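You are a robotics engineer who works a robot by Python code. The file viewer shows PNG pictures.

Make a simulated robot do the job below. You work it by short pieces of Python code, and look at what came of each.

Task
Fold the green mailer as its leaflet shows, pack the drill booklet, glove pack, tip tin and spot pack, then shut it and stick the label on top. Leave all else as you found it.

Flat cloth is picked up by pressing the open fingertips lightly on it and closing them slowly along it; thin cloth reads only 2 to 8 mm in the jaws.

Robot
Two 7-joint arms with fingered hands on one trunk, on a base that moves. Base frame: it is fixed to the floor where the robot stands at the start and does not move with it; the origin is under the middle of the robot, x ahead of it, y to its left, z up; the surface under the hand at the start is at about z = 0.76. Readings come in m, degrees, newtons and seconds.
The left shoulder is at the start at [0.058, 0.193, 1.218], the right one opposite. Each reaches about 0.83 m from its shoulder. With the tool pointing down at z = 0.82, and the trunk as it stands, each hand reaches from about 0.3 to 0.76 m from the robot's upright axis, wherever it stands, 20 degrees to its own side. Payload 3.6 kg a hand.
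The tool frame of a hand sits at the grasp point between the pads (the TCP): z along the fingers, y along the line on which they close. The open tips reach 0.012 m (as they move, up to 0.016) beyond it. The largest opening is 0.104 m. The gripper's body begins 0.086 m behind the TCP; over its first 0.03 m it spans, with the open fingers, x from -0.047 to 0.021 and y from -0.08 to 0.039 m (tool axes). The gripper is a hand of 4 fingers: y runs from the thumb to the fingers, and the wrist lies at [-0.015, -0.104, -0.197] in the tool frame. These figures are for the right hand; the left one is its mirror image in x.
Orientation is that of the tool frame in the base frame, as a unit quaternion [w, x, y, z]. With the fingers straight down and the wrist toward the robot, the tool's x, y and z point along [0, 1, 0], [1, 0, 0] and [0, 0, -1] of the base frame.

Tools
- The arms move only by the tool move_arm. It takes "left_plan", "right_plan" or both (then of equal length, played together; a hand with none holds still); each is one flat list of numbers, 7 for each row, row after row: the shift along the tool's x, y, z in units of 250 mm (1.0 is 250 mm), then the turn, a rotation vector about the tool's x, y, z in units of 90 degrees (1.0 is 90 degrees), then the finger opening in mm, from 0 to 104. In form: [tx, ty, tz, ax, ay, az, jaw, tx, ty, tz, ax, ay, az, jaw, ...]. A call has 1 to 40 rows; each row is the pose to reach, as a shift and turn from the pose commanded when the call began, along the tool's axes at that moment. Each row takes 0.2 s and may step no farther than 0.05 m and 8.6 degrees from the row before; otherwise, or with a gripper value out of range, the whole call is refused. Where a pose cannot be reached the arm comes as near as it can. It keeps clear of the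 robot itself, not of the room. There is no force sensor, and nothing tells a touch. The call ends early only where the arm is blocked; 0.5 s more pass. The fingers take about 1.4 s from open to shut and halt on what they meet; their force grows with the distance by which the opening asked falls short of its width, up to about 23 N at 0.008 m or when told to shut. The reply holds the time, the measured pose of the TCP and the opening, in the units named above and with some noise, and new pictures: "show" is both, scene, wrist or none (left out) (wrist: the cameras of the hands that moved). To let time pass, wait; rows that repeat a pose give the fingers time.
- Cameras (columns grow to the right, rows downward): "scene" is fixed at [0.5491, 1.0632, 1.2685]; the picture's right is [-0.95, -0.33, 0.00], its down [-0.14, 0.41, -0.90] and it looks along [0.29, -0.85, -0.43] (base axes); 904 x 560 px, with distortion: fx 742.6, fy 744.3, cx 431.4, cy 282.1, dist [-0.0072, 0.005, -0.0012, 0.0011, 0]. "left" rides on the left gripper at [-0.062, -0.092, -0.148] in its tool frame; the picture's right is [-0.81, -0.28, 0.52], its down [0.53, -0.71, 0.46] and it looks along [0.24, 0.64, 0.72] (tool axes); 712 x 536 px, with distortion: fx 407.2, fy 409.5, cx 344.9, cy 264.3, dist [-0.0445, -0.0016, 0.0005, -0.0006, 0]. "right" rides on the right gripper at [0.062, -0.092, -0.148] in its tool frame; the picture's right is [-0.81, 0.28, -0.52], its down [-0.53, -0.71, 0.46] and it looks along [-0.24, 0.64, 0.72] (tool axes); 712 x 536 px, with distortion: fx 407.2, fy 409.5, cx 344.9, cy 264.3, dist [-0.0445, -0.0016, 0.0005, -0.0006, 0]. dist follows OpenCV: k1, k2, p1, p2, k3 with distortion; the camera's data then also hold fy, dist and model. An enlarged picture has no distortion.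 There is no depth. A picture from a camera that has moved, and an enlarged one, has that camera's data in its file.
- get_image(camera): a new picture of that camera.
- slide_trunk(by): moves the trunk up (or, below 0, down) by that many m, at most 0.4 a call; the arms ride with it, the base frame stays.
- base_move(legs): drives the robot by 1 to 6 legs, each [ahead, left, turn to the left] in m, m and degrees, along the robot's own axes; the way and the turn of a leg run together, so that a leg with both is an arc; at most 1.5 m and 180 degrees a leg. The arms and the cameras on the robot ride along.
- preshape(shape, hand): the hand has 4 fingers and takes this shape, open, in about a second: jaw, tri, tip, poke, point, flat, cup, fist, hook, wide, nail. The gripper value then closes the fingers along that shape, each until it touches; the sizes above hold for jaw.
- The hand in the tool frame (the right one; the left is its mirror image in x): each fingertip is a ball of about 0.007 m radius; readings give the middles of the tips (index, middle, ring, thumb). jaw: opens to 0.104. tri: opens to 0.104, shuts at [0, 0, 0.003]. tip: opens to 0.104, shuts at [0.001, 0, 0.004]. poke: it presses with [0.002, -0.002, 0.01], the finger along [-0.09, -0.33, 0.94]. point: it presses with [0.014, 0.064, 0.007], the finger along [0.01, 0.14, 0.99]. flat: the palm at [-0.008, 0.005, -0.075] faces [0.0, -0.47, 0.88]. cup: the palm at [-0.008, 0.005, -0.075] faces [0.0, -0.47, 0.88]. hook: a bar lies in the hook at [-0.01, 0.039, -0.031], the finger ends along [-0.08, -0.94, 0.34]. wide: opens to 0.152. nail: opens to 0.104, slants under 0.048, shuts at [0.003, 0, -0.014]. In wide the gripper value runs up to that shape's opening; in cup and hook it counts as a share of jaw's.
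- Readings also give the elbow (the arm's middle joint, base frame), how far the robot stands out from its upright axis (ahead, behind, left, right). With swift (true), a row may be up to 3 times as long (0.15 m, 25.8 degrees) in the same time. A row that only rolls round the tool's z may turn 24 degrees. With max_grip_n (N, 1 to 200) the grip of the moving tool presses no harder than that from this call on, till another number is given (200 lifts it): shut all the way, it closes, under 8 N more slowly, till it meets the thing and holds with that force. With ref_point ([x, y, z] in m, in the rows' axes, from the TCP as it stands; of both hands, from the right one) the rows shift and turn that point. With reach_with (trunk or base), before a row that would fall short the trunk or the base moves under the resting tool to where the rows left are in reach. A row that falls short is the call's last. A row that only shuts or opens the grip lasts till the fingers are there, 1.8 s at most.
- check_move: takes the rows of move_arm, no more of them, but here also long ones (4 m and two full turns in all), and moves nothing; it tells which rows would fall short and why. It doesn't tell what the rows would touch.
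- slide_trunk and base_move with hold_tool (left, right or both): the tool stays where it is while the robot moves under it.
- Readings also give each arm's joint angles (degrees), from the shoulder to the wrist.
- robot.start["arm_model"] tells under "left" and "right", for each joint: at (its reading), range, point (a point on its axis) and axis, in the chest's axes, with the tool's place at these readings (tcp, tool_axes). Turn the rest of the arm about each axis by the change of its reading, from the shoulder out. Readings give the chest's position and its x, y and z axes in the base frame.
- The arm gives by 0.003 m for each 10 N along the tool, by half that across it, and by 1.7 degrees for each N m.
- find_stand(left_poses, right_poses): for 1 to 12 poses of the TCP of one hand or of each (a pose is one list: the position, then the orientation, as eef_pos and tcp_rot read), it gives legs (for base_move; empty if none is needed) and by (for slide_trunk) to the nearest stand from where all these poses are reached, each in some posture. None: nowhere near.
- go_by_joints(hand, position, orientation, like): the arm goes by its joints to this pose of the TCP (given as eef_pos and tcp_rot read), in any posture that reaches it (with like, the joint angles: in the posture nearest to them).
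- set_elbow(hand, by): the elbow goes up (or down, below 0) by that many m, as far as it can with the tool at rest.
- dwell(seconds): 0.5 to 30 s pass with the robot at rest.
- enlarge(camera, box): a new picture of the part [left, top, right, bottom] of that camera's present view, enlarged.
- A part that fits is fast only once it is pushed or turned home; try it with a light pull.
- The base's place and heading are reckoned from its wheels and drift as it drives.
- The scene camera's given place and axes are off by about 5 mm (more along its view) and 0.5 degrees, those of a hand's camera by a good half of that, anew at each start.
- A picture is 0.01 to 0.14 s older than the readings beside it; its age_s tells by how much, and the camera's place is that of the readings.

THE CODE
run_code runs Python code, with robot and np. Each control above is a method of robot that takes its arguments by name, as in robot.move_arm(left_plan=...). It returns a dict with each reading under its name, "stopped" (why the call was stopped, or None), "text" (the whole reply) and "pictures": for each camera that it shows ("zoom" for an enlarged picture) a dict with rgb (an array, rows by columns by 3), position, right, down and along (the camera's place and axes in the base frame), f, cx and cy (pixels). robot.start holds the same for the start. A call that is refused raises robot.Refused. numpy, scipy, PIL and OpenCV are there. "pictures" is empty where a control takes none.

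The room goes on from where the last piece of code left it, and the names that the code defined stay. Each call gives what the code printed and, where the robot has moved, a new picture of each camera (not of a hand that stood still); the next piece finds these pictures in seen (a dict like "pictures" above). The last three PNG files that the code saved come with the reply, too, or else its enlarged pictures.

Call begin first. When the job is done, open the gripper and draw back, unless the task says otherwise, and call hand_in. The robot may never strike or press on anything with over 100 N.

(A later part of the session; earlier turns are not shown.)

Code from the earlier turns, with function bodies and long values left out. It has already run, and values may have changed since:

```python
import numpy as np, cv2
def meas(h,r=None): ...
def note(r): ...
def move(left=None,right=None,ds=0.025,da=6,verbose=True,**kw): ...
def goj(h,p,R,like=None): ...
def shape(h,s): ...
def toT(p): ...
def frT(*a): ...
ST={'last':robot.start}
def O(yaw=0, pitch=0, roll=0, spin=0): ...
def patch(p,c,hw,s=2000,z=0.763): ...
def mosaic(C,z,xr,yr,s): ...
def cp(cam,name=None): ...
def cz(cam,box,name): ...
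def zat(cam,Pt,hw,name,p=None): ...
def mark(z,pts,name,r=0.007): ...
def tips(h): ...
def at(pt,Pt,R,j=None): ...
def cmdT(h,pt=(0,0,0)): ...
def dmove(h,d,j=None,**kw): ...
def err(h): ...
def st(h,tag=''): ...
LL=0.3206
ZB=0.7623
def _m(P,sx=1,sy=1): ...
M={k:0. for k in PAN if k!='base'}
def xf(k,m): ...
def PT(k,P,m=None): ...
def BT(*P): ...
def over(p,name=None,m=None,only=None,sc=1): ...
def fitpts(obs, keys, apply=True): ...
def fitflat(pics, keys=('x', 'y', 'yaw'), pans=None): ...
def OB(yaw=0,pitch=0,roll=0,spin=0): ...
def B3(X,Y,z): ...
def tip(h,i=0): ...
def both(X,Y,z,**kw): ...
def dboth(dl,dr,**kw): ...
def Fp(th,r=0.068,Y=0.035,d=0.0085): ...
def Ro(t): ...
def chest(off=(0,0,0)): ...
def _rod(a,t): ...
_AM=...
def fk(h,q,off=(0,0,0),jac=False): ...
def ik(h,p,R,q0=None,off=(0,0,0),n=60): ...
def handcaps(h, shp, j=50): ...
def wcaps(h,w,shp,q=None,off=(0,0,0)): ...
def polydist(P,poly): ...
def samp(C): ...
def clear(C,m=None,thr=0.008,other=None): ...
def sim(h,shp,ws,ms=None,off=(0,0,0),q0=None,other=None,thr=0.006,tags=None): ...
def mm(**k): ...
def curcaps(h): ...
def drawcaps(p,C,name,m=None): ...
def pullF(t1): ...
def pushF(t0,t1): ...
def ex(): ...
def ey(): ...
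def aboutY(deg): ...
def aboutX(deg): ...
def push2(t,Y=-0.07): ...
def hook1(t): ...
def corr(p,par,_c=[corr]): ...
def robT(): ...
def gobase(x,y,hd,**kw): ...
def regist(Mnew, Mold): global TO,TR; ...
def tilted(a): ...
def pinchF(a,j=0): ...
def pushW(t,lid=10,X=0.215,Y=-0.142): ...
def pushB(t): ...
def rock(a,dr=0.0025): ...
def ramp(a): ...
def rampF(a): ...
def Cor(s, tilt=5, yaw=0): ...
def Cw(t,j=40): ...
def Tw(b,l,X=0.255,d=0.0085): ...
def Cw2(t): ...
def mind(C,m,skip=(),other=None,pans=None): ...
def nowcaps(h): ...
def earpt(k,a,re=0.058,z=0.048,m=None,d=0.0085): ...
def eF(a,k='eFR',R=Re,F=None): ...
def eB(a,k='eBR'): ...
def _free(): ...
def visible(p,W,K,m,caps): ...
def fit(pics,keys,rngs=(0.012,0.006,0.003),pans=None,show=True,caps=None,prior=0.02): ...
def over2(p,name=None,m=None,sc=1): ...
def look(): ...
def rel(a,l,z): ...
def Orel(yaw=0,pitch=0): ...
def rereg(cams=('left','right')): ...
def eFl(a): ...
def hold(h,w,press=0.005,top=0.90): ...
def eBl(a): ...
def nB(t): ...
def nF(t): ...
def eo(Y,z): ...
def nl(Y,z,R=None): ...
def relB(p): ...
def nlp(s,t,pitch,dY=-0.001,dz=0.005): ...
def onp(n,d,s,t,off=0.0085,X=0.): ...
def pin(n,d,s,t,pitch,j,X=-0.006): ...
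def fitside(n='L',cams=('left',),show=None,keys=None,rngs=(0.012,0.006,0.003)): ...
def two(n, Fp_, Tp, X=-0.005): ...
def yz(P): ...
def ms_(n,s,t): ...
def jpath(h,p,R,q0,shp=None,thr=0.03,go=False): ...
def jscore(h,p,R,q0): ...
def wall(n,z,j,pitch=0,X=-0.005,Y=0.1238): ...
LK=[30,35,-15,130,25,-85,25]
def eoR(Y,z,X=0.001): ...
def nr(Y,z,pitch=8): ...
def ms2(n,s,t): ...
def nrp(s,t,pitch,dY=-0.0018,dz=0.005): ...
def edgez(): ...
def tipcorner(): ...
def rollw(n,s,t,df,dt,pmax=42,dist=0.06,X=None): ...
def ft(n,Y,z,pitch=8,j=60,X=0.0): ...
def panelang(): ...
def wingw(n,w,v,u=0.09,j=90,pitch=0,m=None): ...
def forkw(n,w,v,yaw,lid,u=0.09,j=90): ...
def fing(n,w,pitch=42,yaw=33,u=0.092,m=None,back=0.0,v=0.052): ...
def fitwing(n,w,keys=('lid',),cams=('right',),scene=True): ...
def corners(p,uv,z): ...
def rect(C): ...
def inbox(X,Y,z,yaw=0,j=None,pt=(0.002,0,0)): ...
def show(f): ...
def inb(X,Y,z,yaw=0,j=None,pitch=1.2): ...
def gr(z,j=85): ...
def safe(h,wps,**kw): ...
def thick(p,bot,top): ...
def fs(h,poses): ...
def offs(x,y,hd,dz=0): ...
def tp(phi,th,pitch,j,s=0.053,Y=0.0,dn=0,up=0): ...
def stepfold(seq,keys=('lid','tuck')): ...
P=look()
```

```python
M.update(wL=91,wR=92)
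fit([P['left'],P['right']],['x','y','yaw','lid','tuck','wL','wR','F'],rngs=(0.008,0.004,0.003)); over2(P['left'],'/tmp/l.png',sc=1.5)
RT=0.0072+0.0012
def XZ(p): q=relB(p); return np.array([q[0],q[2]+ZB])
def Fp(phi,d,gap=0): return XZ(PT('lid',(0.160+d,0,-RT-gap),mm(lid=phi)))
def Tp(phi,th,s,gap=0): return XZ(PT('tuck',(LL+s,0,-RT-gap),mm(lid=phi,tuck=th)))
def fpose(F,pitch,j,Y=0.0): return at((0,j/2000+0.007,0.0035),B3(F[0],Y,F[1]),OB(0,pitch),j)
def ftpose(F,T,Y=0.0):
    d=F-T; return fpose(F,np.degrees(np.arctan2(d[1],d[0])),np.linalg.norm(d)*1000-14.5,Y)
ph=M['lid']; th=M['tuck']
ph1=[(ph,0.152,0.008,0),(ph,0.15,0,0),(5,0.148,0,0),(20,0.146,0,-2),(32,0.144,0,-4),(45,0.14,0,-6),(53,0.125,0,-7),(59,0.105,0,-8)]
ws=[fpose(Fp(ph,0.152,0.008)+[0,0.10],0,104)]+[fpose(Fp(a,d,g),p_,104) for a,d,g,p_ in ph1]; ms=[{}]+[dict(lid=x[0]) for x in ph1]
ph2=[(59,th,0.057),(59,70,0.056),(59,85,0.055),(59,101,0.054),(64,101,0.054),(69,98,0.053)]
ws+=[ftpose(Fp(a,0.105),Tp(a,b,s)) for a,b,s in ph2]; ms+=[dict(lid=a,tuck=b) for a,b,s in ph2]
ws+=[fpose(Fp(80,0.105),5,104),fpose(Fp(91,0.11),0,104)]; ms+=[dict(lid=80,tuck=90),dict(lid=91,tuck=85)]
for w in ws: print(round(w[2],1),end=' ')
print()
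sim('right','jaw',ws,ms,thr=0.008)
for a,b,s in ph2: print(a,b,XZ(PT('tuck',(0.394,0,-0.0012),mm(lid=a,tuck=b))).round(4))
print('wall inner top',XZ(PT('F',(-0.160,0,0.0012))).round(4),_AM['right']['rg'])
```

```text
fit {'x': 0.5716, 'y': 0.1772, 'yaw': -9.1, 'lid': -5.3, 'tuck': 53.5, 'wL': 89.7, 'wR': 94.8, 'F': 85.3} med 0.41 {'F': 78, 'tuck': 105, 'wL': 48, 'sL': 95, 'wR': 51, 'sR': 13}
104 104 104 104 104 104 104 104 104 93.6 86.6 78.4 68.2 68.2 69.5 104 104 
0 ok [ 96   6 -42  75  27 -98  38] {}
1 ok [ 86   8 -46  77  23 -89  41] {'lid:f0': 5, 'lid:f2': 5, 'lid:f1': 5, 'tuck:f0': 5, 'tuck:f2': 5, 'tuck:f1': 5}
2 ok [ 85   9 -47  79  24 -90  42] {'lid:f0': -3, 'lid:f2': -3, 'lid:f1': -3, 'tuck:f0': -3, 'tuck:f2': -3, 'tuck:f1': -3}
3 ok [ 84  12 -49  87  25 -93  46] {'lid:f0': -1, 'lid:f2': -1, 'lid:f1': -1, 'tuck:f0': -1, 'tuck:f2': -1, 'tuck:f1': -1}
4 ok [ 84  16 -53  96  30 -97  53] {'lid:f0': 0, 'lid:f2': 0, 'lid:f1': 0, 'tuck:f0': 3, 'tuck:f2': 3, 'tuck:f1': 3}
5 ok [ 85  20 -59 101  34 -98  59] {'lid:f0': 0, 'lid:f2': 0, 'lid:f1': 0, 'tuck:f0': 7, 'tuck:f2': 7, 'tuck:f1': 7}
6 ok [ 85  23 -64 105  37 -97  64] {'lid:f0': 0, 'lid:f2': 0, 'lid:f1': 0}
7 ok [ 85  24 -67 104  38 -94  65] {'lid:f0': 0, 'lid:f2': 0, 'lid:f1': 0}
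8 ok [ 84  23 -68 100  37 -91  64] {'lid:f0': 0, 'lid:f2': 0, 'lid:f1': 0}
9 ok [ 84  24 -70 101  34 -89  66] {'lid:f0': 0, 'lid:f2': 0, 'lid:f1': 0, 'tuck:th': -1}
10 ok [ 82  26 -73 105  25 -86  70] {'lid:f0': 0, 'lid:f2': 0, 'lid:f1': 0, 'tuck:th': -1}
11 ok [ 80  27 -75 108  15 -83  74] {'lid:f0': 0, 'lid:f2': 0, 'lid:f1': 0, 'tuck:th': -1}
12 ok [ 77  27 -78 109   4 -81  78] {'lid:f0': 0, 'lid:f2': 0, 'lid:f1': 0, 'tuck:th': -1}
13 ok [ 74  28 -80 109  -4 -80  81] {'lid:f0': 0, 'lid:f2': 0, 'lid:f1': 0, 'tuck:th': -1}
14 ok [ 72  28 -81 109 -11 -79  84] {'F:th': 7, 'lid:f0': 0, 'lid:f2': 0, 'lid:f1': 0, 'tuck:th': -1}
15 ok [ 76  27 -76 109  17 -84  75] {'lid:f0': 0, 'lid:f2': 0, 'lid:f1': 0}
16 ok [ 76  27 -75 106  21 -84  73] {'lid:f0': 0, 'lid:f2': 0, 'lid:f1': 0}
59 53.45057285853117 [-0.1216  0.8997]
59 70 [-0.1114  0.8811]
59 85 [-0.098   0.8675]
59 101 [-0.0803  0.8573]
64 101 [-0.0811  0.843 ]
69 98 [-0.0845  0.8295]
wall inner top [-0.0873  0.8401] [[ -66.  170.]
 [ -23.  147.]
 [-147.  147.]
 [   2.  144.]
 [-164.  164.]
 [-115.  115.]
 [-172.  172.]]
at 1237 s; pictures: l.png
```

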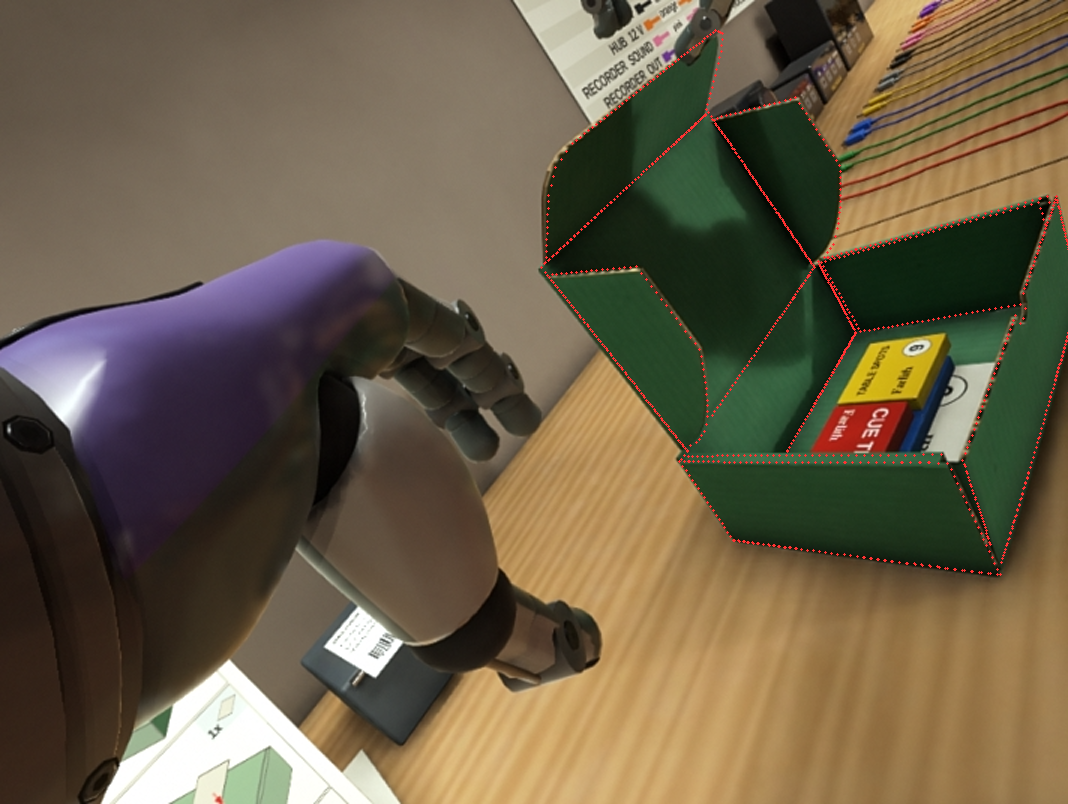

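```python
safe('right',[(frT(0.57,0.18,1.11),OB(0,25),40)],verbose=False)
shape('right','jaw')
safe('right',[ws[0]],verbose=False)
move(right=[fpose(Fp(ph,0.152,0.012),0,104)],ds=0.015,max_grip_n=200)
print(ST['last']['right_fingertips'])
P=look(); fit([P['left'],P['right']],['lid','tuck'],rngs=(0.006,0.003)); over2(P['left'],'/tmp/l.png')
```

```text
right jaw 0.0966 [[0.0054, 0.0581, 0.0026], [-0.0104, 0.0579, 0.0038], [-0.0273, 0.0511, 0.0017], [0.0, -0.0584, 0.0031]] None
right T [0.6321 0.1675 0.9918] err mm [-0.2 -0.  -0.8] ang 0.3 open 0.1015 J [88.7, 10.4, -52.0, 75.1, 28.3, -85.6, 44.2]
[[0.0054, 0.0581, 0.0026], [-0.0112, 0.0591, 0.0041], [-0.0279, 0.0591, 0.0001], [0.0003, -0.0603, 0.002]]
fit {'lid': -5.7, 'tuck': 53.0} med 0.46 {'F': 78, 'tuck': 37, 'wL': 54, 'sL': 102, 'wR': 62, 'sR': 21}
at 1243 s; pictures: scene, right, l.png
```

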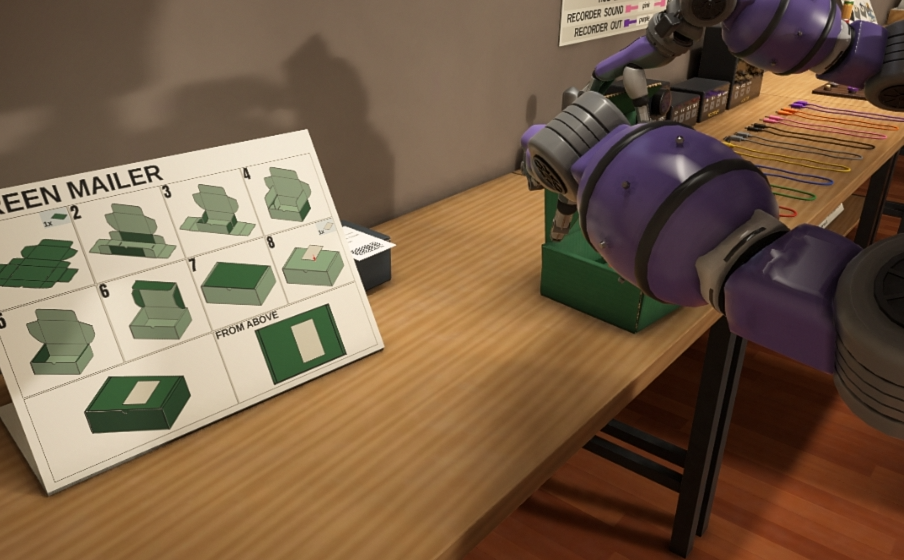

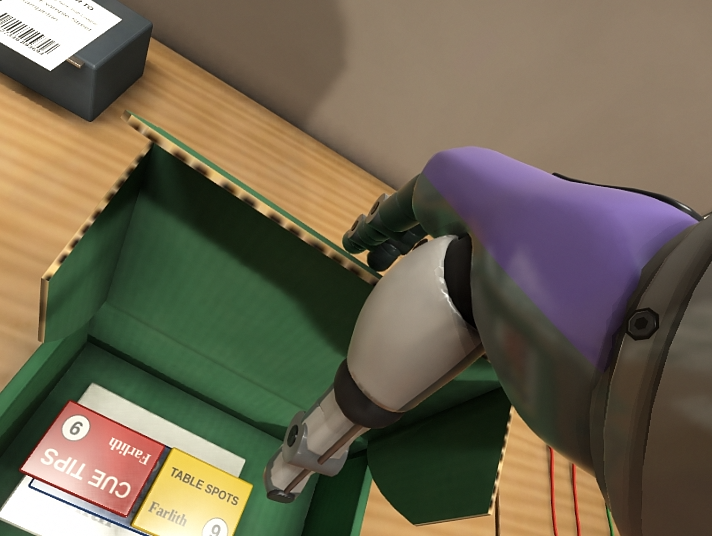

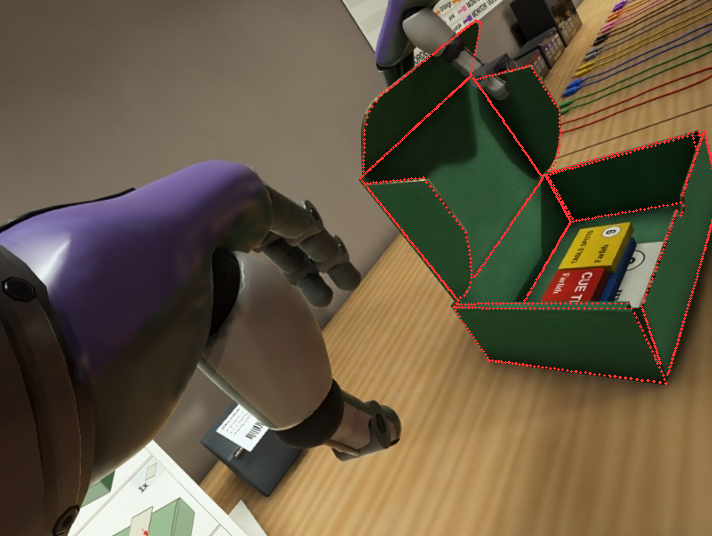

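```python
def obs(keys=('x','y','yaw','lid','tuck','wL','wR'),rngs=(0.012,0.006,0.003),sc=1.5):
    P=look(); fit([P['left'],P['right']],list(keys),rngs=rngs); over2(P['left'],'/tmp/l.png',sc=sc)
    T=toT(tips('right'))
    R_,t_=xf('lid',M); a=((T[:3]-t_)@R_-[0.16,0,0]).round(4)
    R_,t_=xf('tuck',M); b=((T[3]-t_)@R_-[LL,0,0]).round(4)
    print('fingers on lid',a.tolist(),'thumb on tuck',b.tolist())
    print('tuck tip',XZ(PT('tuck',(0.394,0,-0.0012))).round(4),'wall',XZ(PT('F',(-0.160,0,0.0012))).round(4))
    return P
move(right=[fpose(Fp(a,d),p_,104) for a,d,p_ in [(ph,0.15,0),(5,0.147,0),(18,0.144,-2),(30,0.141,-4)]],ds=0.008)
M['lid']=29
P=obs()
```

```text
right T [0.5363 0.1838 0.975 ] err mm [ 0.5  0.9 -0.3] ang 0.6 open 0.0969 J [79.6, 16.4, -51.6, 99.4, 28.1, -99.6, 52.9]
fit {'x': 0.569, 'y': 0.1775, 'yaw': -9.4, 'lid': 27.6, 'tuck': 52.8, 'wL': 92.3, 'wR': 87.8} med 0.41 {'F': 72, 'tuck': 51, 'wL': 38, 'sL': 103, 'wR': 40, 'sR': 32}
fingers on lid [[0.14, 0.0066, -0.0058], [0.1387, -0.0097, -0.0063], [0.1426, -0.027, -0.007]] thumb on tuck [0.1004, 0.0008, 0.0264]
tuck tip [-0.0605  0.9986] wall [-0.0873  0.8401]
at 1248 s; pictures: scene, right, l.png
```

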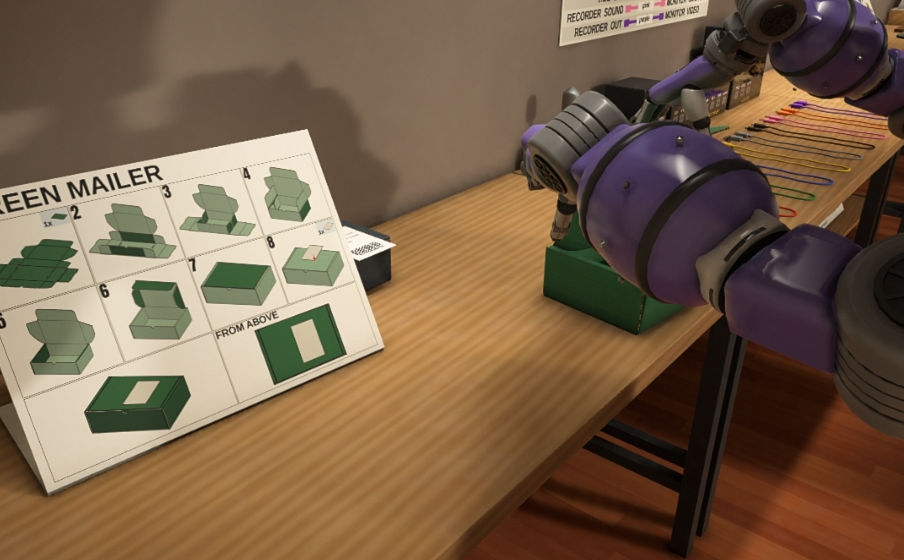

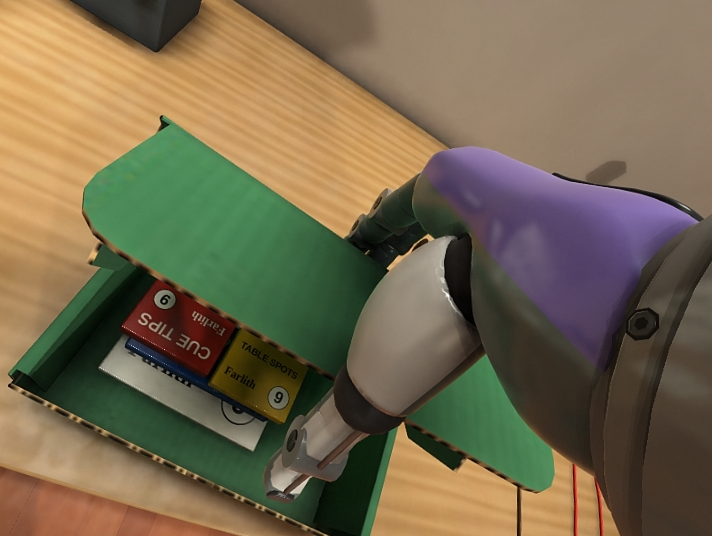

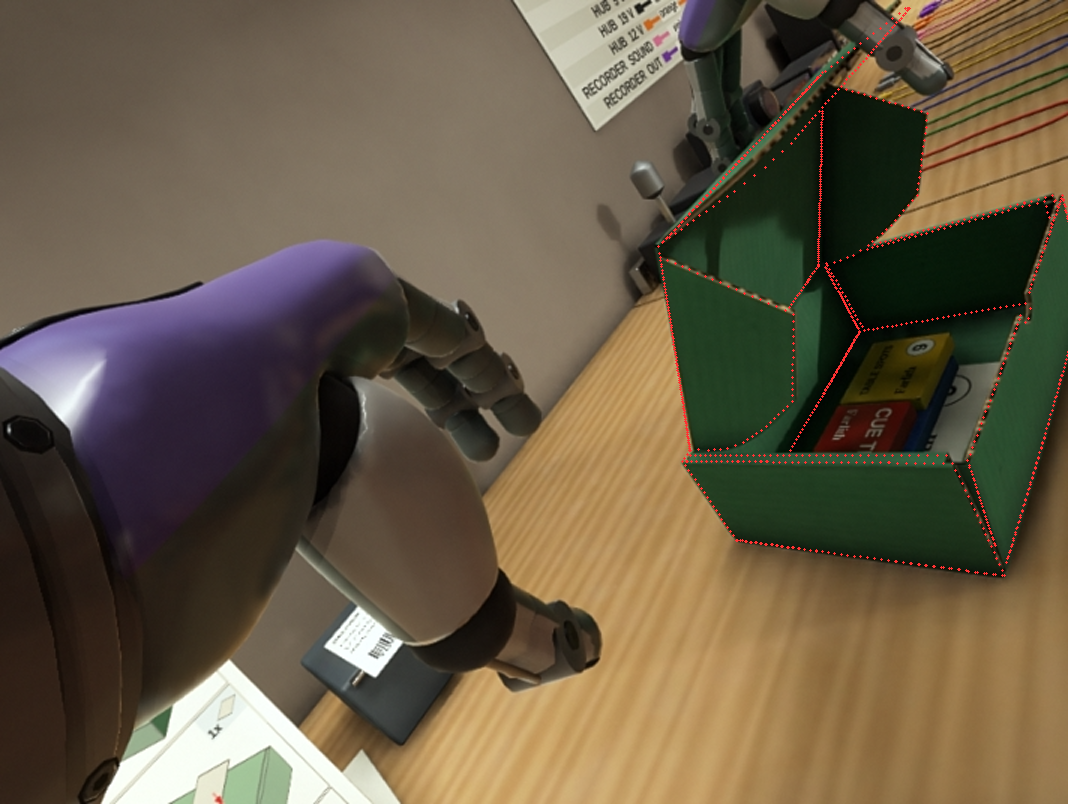

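```python
move(right=[fpose(Fp(a,d),p_,104) for a,d,p_ in [(37,0.139,-5),(45,0.136,-6)]],ds=0.006)
M['lid']=43
P=obs()
z=zat('left',B3(0.02,-0.115,0.85),90,'/tmp/t.png')
```

```text
right T [0.5054 0.19   0.9526] err mm [-1.   2.1 -1. ] ang 0.4 open 0.093 J [76.6, 18.3, -53.5, 104.6, 28.6, -101.4, 56.3]
fit {'x': 0.5526, 'y': 0.181, 'yaw': -11.6, 'lid': 42.3, 'tuck': 42.8, 'wL': 93.6, 'wR': 84.6} med 0.37 {'F': 34, 'tuck': 88, 'wL': 34, 'sL': 86, 'wR': 32, 'sR': 32}
fingers on lid [[0.132, 0.0077, -0.0053], [0.1251, -0.0091, -0.0133], [0.127, -0.0263, -0.0164]] thumb on tuck [0.083, -0.0028, 0.012]
tuck tip [-0.0955  0.9697] wall [-0.0873  0.8401]
at 1253 s; pictures: scene, right, l.png, t.png
```

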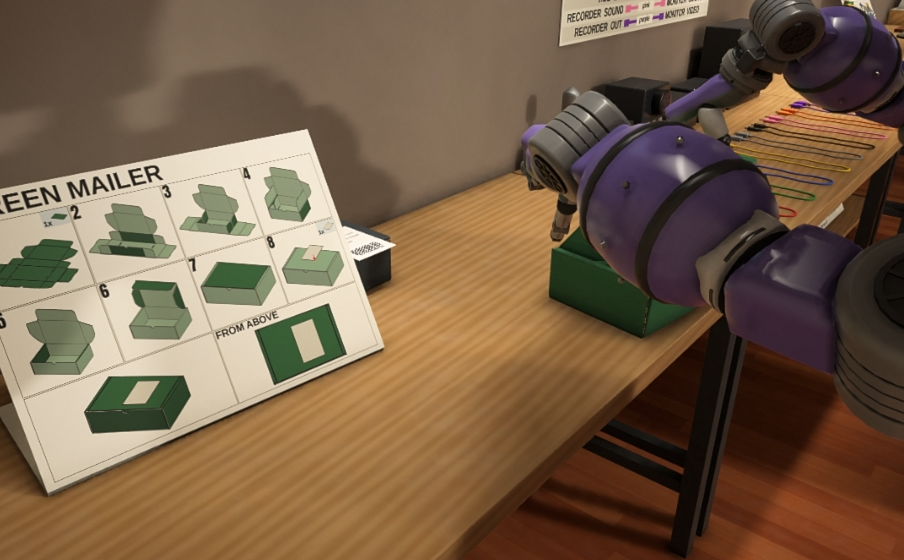

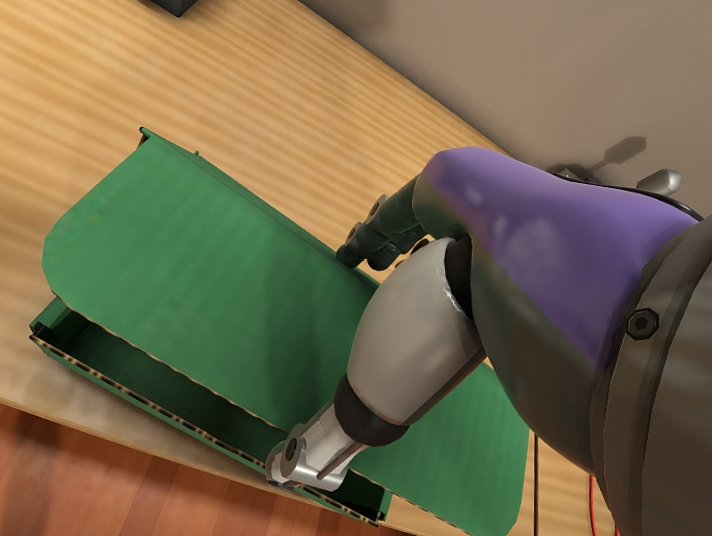

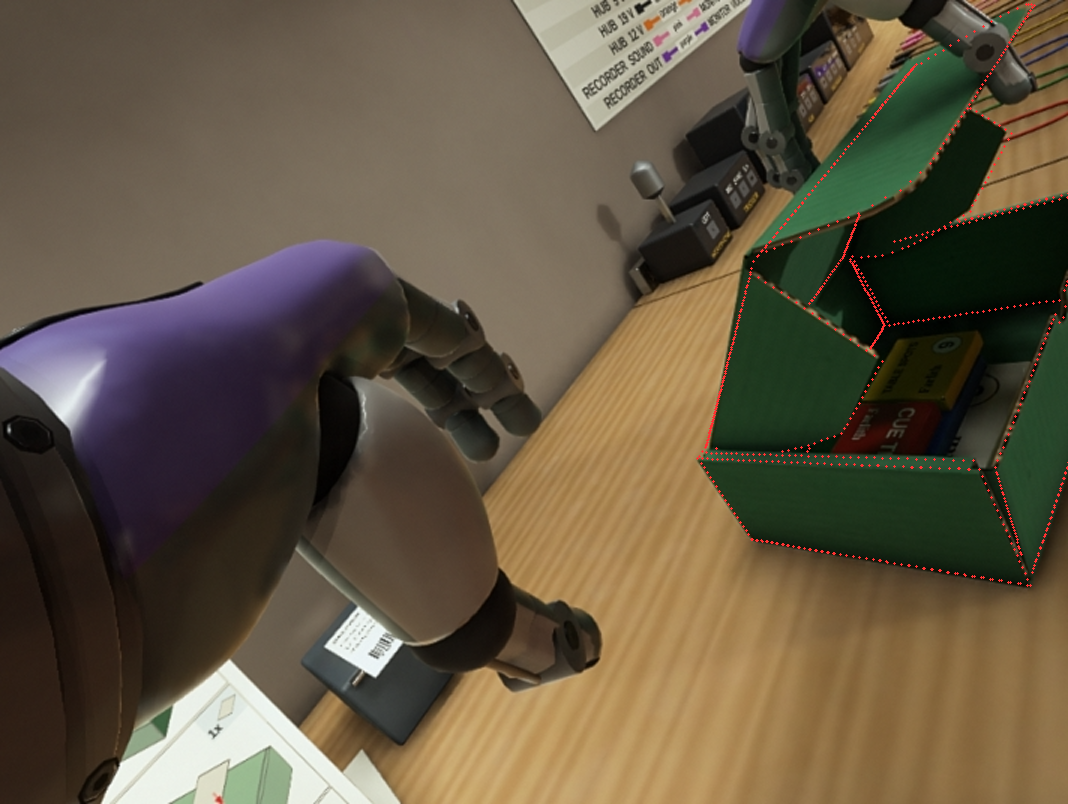

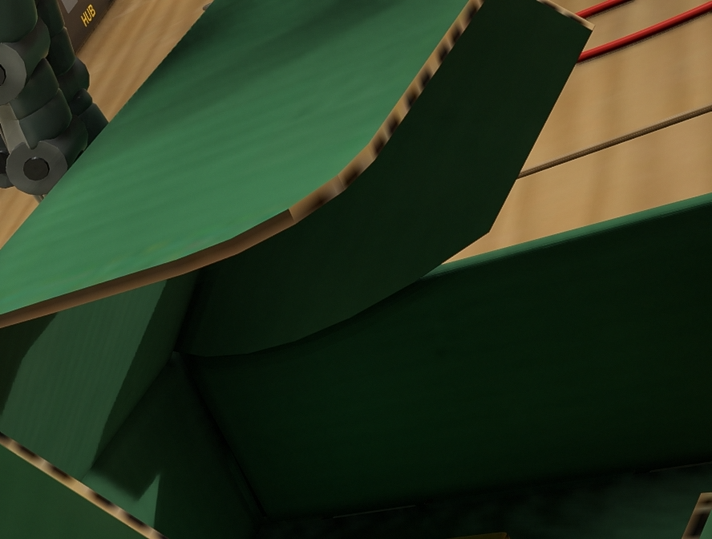

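```python
print(ST['last']['right_fingertips'],ST['last']['right_opening'])
r=note(robot.dwell(seconds=0.5)); print(r['right_fingertips'],r['right_opening'])
z=cz('left',[440,0,712,205],'/tmp/t.png')
z=cz('right',[230,170,530,520],'/tmp/t2.png')
```

```text
[[0.0065, 0.0492, 0.0049], [-0.0107, 0.059, 0.0037], [-0.0279, 0.0591, 0.0001], [0.0002, -0.0587, 0.0008]] 0.093
[[0.006, 0.0508, 0.0055], [-0.0107, 0.059, 0.0037], [-0.0279, 0.0591, 0.0001], [0.0014, -0.0565, 0.0012]] 0.0903
at 1257 s; pictures: scene, t.png, t2.png
```

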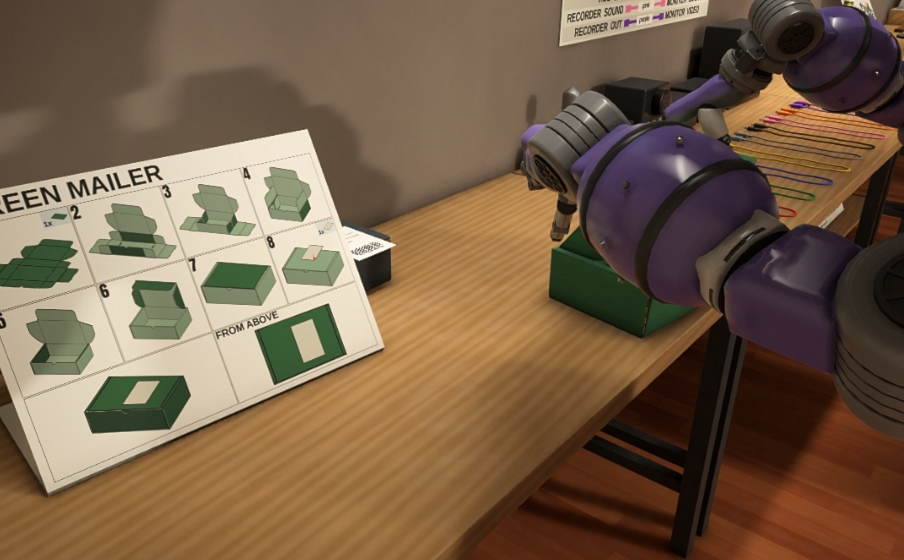

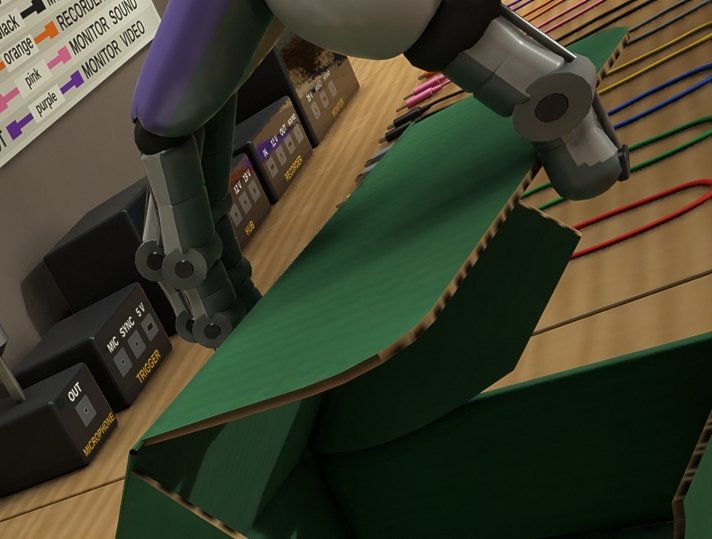

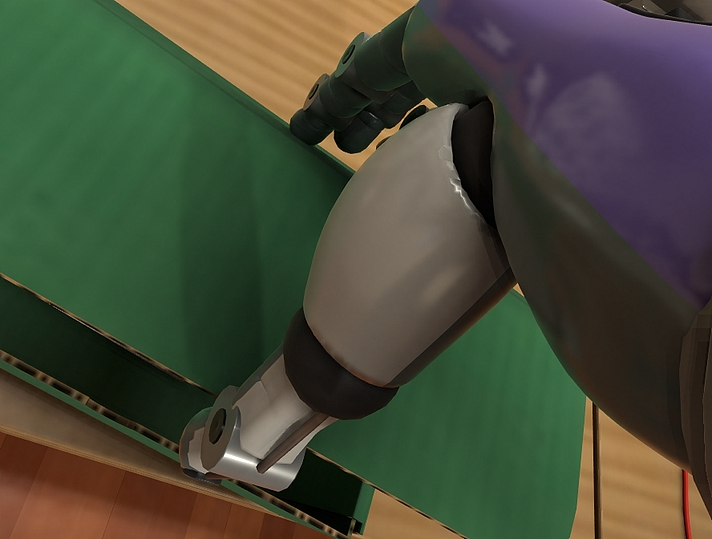

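```python
shape('right','wide')
M['lid']=32; M['tuck']=50
P=obs(rngs=(0.02,0.01,0.005,0.003),sc=1)
print(ST['last']['right_fingertips'])
```

```text
right wide 0.1504 [[0.0065, 0.0821, -0.0144], [-0.0103, 0.0815, -0.0104], [-0.0287, 0.0795, -0.0143], [0.0016, -0.0823, -0.014]] None
fit {'x': 0.5517, 'y': 0.1811, 'yaw': -12.0, 'lid': 28.8, 'tuck': 49.5, 'wL': 92.4, 'wR': 92.4} med 0.53 {'F': 32, 'tuck': 68, 'wL': 46, 'sL': 100, 'wR': 41, 'sR': 42}
fingers on lid [[0.126, 0.0083, -0.0146], [0.1226, -0.0086, -0.0126], [0.1265, -0.027, -0.0138]] thumb on tuck [0.1291, -0.0043, 0.0368]
tuck tip [-0.0628  0.9997] wall [-0.0873  0.8401]
[[0.0065, 0.0821, -0.0144], [-0.0103, 0.0815, -0.0104], [-0.0287, 0.0795, -0.0143], [0.0016, -0.0823, -0.014]]
at 1260 s; pictures: scene, right, l.png
```

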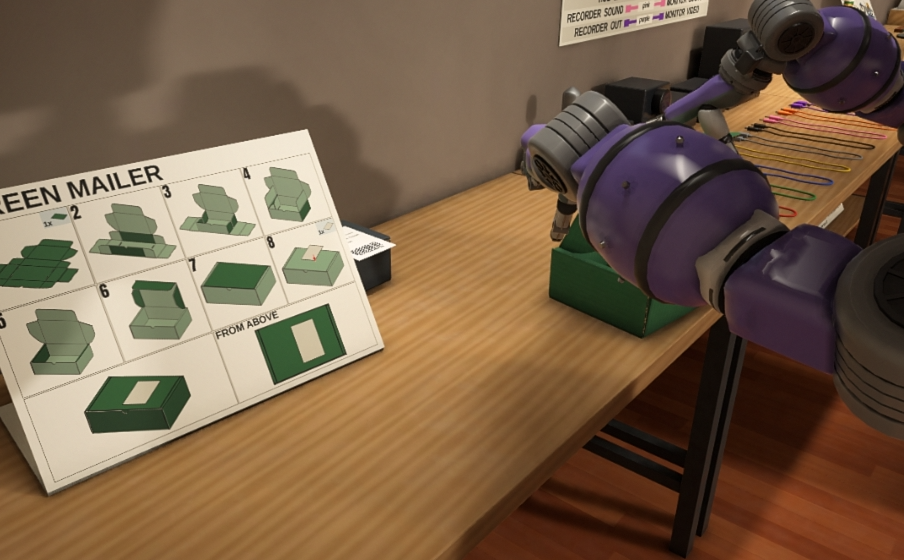

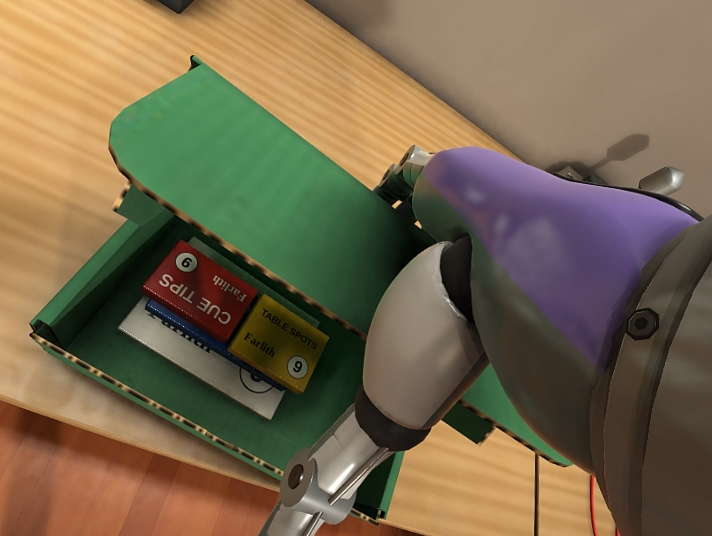

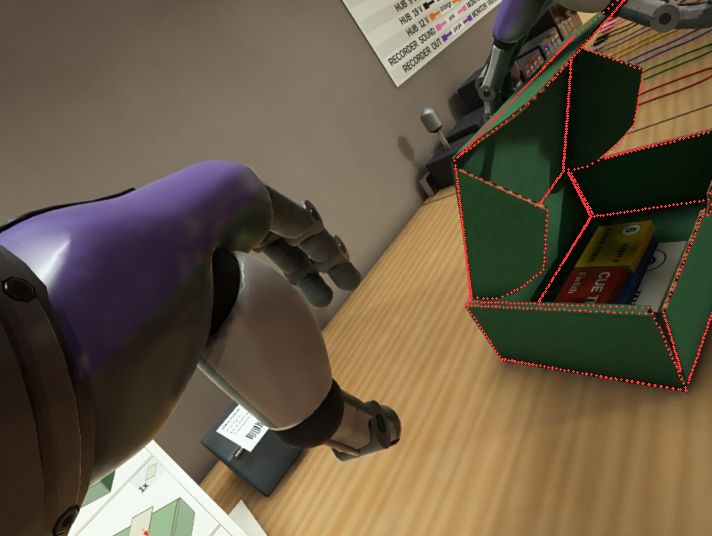

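```python
def wp(X,z,pitch): return at((0,0.082,-0.012),B3(X,0,z),OB(0,pitch),150)
print(XZ(toT(tips('right'))[1]))
move(right=[wp(0.050,0.98,-4),wp(0.070,1.0,-2),wp(0.09,1.02,0),wp(0.10,1.05,0),wp(0.09,1.11,0)],ds=0.01)
shape('right','poke')
M['lid']=8
P=obs(rngs=(0.03,0.015,0.008,0.004,0.003),sc=1)
print(ST['last']['right_fingertips']); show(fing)
```

```text
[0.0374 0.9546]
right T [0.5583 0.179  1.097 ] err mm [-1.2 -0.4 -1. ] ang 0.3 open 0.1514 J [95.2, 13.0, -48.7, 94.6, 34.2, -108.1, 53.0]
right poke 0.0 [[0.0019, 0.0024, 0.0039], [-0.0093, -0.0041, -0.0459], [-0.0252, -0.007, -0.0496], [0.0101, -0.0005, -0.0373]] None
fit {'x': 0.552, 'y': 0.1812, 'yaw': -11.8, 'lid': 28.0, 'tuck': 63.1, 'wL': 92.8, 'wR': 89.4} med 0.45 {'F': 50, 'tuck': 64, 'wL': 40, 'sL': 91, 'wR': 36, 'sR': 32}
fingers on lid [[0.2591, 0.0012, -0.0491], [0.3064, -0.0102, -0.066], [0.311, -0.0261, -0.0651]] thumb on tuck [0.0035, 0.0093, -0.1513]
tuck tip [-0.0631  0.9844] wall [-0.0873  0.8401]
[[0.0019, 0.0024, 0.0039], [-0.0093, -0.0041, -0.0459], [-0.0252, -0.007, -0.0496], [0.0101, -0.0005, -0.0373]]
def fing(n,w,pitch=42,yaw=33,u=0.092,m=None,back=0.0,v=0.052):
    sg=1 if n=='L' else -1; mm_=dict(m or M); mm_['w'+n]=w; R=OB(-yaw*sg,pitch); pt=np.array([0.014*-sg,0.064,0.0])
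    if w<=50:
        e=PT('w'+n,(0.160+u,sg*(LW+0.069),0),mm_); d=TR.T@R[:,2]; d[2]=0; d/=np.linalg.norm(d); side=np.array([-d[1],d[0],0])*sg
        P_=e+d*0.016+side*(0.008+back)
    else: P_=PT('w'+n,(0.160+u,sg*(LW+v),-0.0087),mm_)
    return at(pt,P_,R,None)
at 1267 s; pictures: scene, right, l.png
```

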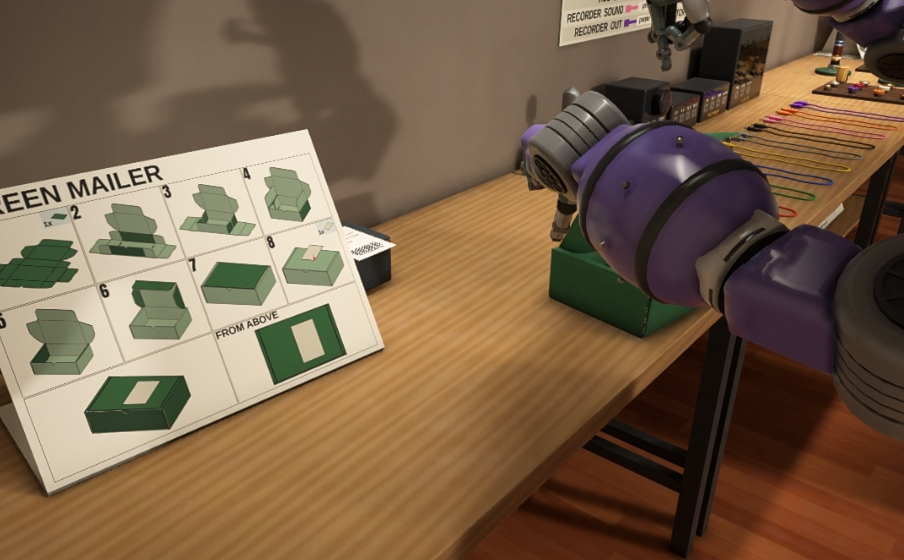

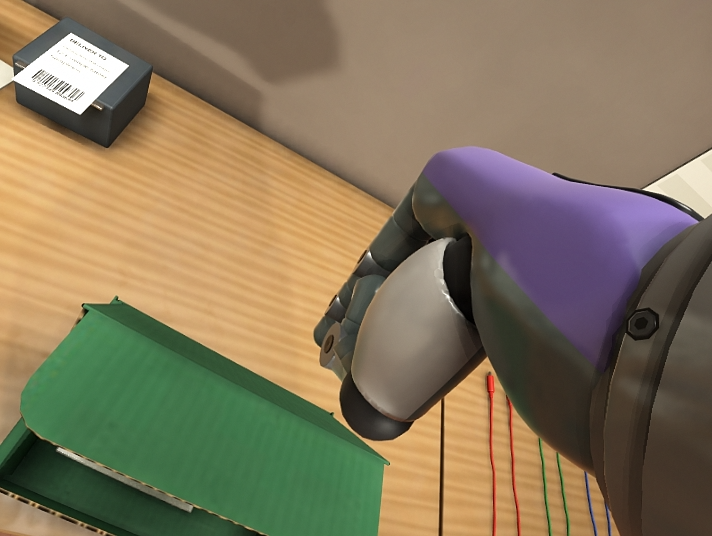

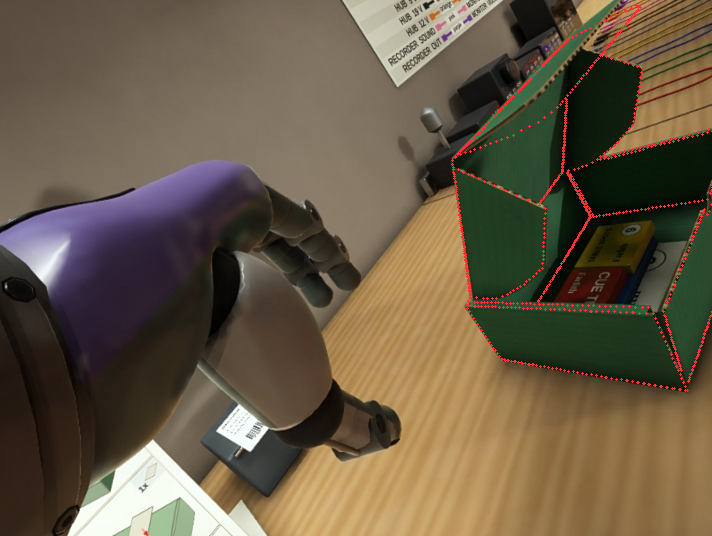

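```python
M['tuck']=49.5; fit([P['left'],P['right']],['lid','tuck'],rngs=(0.004,0.003))
PL=np.array([-0.014,0.064,0.0])
def lt(phi,th,s,pitch,gap=0,yaw=0,Y=0.0,dX=0,dz=0):
    T=Tp(phi,th,s,gap); return at(PL,B3(T[0]+dX,Y,T[1]+dz),OB(yaw,pitch),None)
PK=np.array([0.002,0.002,0.0035])
def stop(X=0.0915,z=0.822,yaw=75,pitch=0,Y=0.0,roll=0): return at(PK,B3(X,Y,z),OB(yaw,pitch,roll),None)
seq=[(28,50,0.062,20),(40,52,0.062,33),(50,53,0.062,44),(59,54,0.062,52),(59,70,0.061,58),(59,85,0.060,62),(59,101,0.058,65),(64,101,0.0575,65),(70,98,0.057,65)]
ms=[dict(lid=a,tuck=b) for a,b,_,_ in seq]
for stand in [(-0.03,0.08,25),(0.0,0.05,35)]:
  for yw in (0,10):
    print(stand,yw)
    ws=[lt(*x,yaw=yw) for x in seq]
    sim('left','point',[(w[0],w[1],50) for w in ws[::2]],ms[::2],off=offs(*stand),q0=LK,thr=0.012)
  for yw in (60,75):
    w=stop(yaw=yw); sim('right','poke',[(w[0],w[1],50)],[dict(lid=59,tuck=54)],off=offs(*stand),q0=LK,thr=0.012)
```

```text
fit {'lid': 29.4, 'tuck': 47.5} med 0.53 {'F': 50, 'tuck': 74, 'wL': 39, 'sL': 92, 'wR': 41, 'sR': 31}
(-0.03, 0.08, 25) 0
0 ok [ 55  10 -41 118  17 -77  17] {'tuck:f0': 0}
1 ok [ 26  19 -38 117   0 -26  17] {'tuck:f0': 0}
2 ok [ 20  13 -34  96  -7   9  15] {'tuck:f0': 0}
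3 ok [ 25   6 -32  78  -7  26  13] {'tuck:f0': 0}
4 ok [ 26   4 -32  70  -7  33  12] {'F:f0': 3, 'tuck:f0': 0}
(-0.03, 0.08, 25) 10
0 ok [ 55   6 -45 120   4 -84  27] {'tuck:f0': 0}
1 ok [ 26  17 -45 118 -30 -35  42] {'tuck:f0': 0}
2 ok [  8  -8 -18  98 -57  14  45] {'tuck:f0': 0}
3 ok [ 15 -14 -12  79 -39  30  23] {'tuck:f0': 0}
4 ok [ 17 -12 -13  72 -30  35  15] {'F:f0': 3, 'tuck:f0': 0}
0 ok [ 65  23 -25  65  41 -62 -14] {'B:f0': -1, 'B:th': 7, 'lid:f0': 1, 'lid:th': 0, 'lid:thb': 12}
0 ok [ 70  23 -27  56  55 -63 -36] {'B:f0': -1, 'B:th': 6, 'lid:f0': 0, 'lid:th': 2}
(0.0, 0.05, 35) 0
0 ok [ 56   7 -44 117  22 -76  12] {'tuck:f0': 0}
1 ok [ 30  20 -43 116  14 -24   5] {'tuck:f0': 0}
2 ok [ 28  19 -47  95  13  11   3] {'tuck:f0': 0}
3 ok [ 34  13 -50  77  12  28   4] {'tuck:f0': 0}
4 ok [ 34  11 -51  69  12  35   4] {'F:f0': 3, 'tuck:f0': 0}
(0.0, 0.05, 35) 10
0 ok [ 55   4 -48 120   8 -81  23] {'tuck:f0': 0}
1 ok [ 26  17 -46 118 -17 -30  29] {'tuck:f0': 0}
2 ok [ 14   4 -32  98 -31   9  30] {'tuck:f0': 0}
3 ok [ 18  -6 -25  79 -30  28  22] {'tuck:f0': 0}
4 ok [ 19  -6 -24  72 -27  34  18] {'F:f0': 3, 'tuck:f0': 0}
0 ok [ 52  32 -17  82  38 -65  -3] {'B:f0': -1, 'B:th': 7, 'lid:f0': 1, 'lid:th': 0, 'lid:thb': 12}
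0 ok [ 56  34 -20  76  53 -64 -23] {'B:f0': -1, 'B:th': 6, 'lid:f0': 0, 'lid:th': 2}
at 1267 s; pictures: none, as the robot has not moved
```

```python
safe('right',[(frT(0.50,-0.04,1.09),OB(0,5),None)],verbose=False)
gobase(-0.12,0.30,robT()[2])
safe('right',[(rel(0.33,-0.40,0.93),Orel(-15),None)])
safe('left',[(rel(0.46,0.25,0.96),Orel(-20,15),60)])
shape('left','point')
gobase(-0.12,0.05,robT()[2])
gobase(-0.12,0.05,35)
print(toT(meas('left')[0]),toT(meas('right')[0]))
gobase(0.0,0.05,robT()[2])
P=look(); over2(P['left'],'/tmp/l.png'); over2(P['right'],'/tmp/r.png')
```

```text
base [ -0.1262   0.2975 -10.0862] None
right T [ 0.1311 -0.1536  0.9313] err mm [2.5 0.6 1.3] ang 0.1 open 0.0 J [45.5, 115.5, -59.7, 137.8, 26.6, -34.4, 90.4]
left T [0.3691 0.4635 0.9609] err mm [-1.1  0.5  0.9] ang 0.5 open 0.0597 J [21.9, 63.1, -3.8, 131.1, 47.0, -53.5, 23.0]
left point 0.0 [[-0.0145, 0.0656, -0.0022], [0.0098, -0.0066, -0.0555], [0.0252, -0.0099, -0.0567], [-0.0184, 0.0335, -0.0277]] None
base [ -0.117    0.0532 -10.0862] None
base [-0.1218  0.0464 35.5138] None
[0.1064 0.5136 0.9595] [ 0.3821 -0.0888  0.931 ]
base [-0.0002  0.0515 35.6138] None
at 1285 s; pictures: scene, right, left, l.png, r.png
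```

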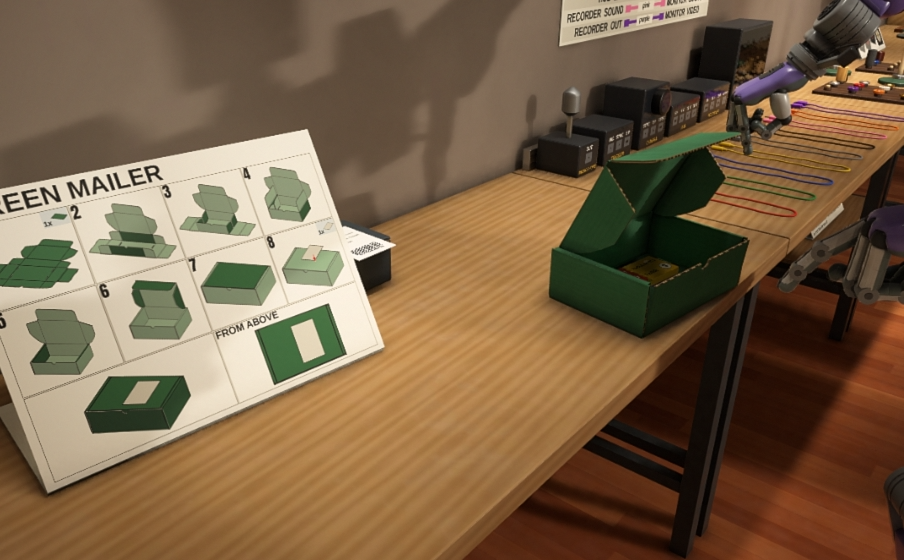

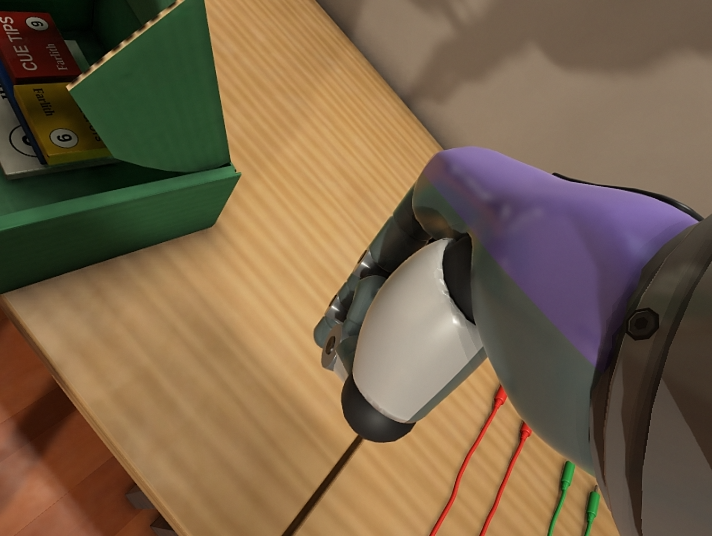

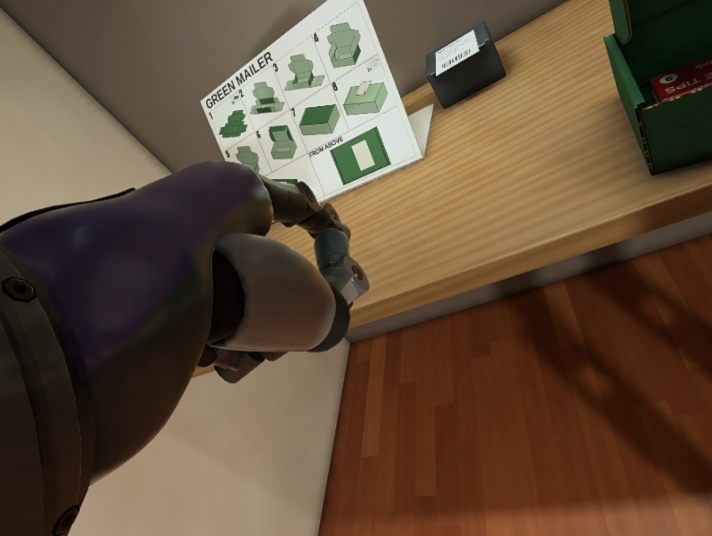

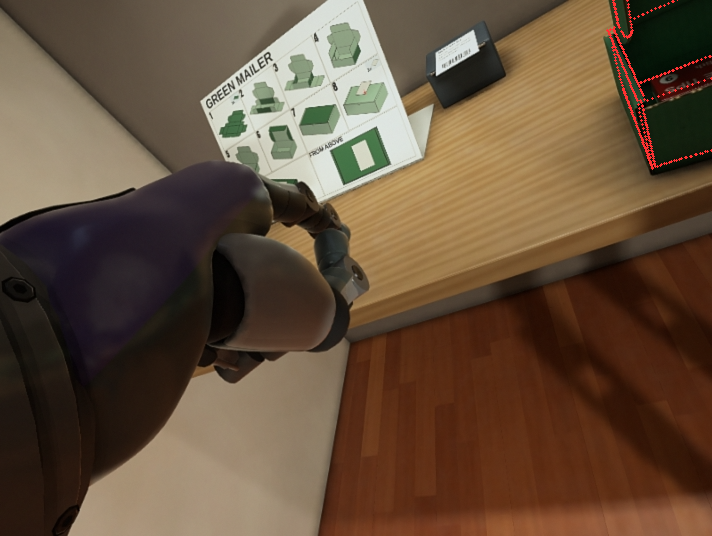

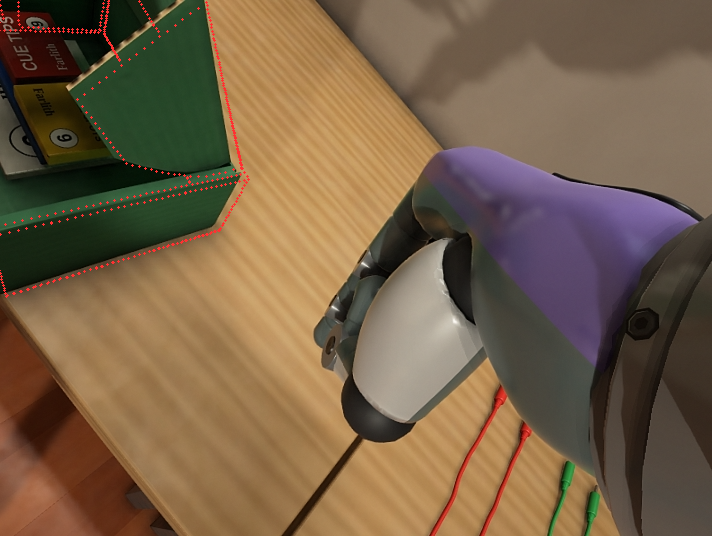

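```python
safe('right',[(frT(0.58,-0.20,0.95),O(30,10),None)])
goj('right',frT(0.60,-0.17,0.95),O(50,20),like=LK)
safe('left',[(frT(0.33,0.33,1.0),OB(10,20),None),(frT(0.38,0.24,1.03),OB(0,20),None)])
P=rereg(); P=rereg()
fit([P['left'],P['right']],['x','y','yaw','lid','tuck','F'],rngs=(0.006,0.003))
over2(P['left'],'/tmp/l.png'); over2(P['right'],'/tmp/r.png')
z=zat('scene',B3(0,0,0.87),130,'/tmp/t.png'); over2(z,'/tmp/t.png'); print(robT())
```

```text
right T [ 0.5776 -0.1995  0.9495] err mm [-2.4  0.5 -0.5] ang 0.3 open 0.0 J [63.2, 120.7, -82.3, 113.2, 10.5, 3.0, 87.3]
right T [ 0.6002 -0.1701  0.9511] err mm [ 0.2 -0.1  1.1] ang 0.2 open 0.0 J [-13.0, 46.9, 55.8, 100.3, 96.7, -60.5, -45.8]
left T [0.381  0.24   1.0313] err mm [ 1.  -0.   1.3] ang 0.2 open 0.0961 J [62.3, 19.2, -44.9, 134.3, 31.2, -83.7, 24.1]
fit {'x': 0.5491, 'y': 0.1875, 'yaw': -11.1} med 0.52 {'F': 94, 'tuck': 35, 'wL': 25, 'sL': 22, 'wR': 75, 'sR': 76}
drift -2.933058013578793 6.344043468545168 0.6989326153840114
fit {'x': 0.5521, 'y': 0.1809, 'yaw': -11.7} med 0.55 {'F': 94, 'tuck': 35, 'wL': 23, 'sL': 22, 'wR': 74, 'sR': 78}
drift 0.16023437293444243 -0.31704617459035744 0.05483803088003292
fit {'x': 0.5518, 'y': 0.1812, 'yaw': -11.9, 'lid': 29.2, 'tuck': 47.5, 'F': 85.3} med 0.56 {'F': 94, 'tuck': 35, 'wL': 25, 'sL': 22, 'wR': 74, 'sR': 76}
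[ 0.0012  0.0527 34.86  ]
at 1295 s; pictures: scene, right, left, l.png, r.png, t.png
```

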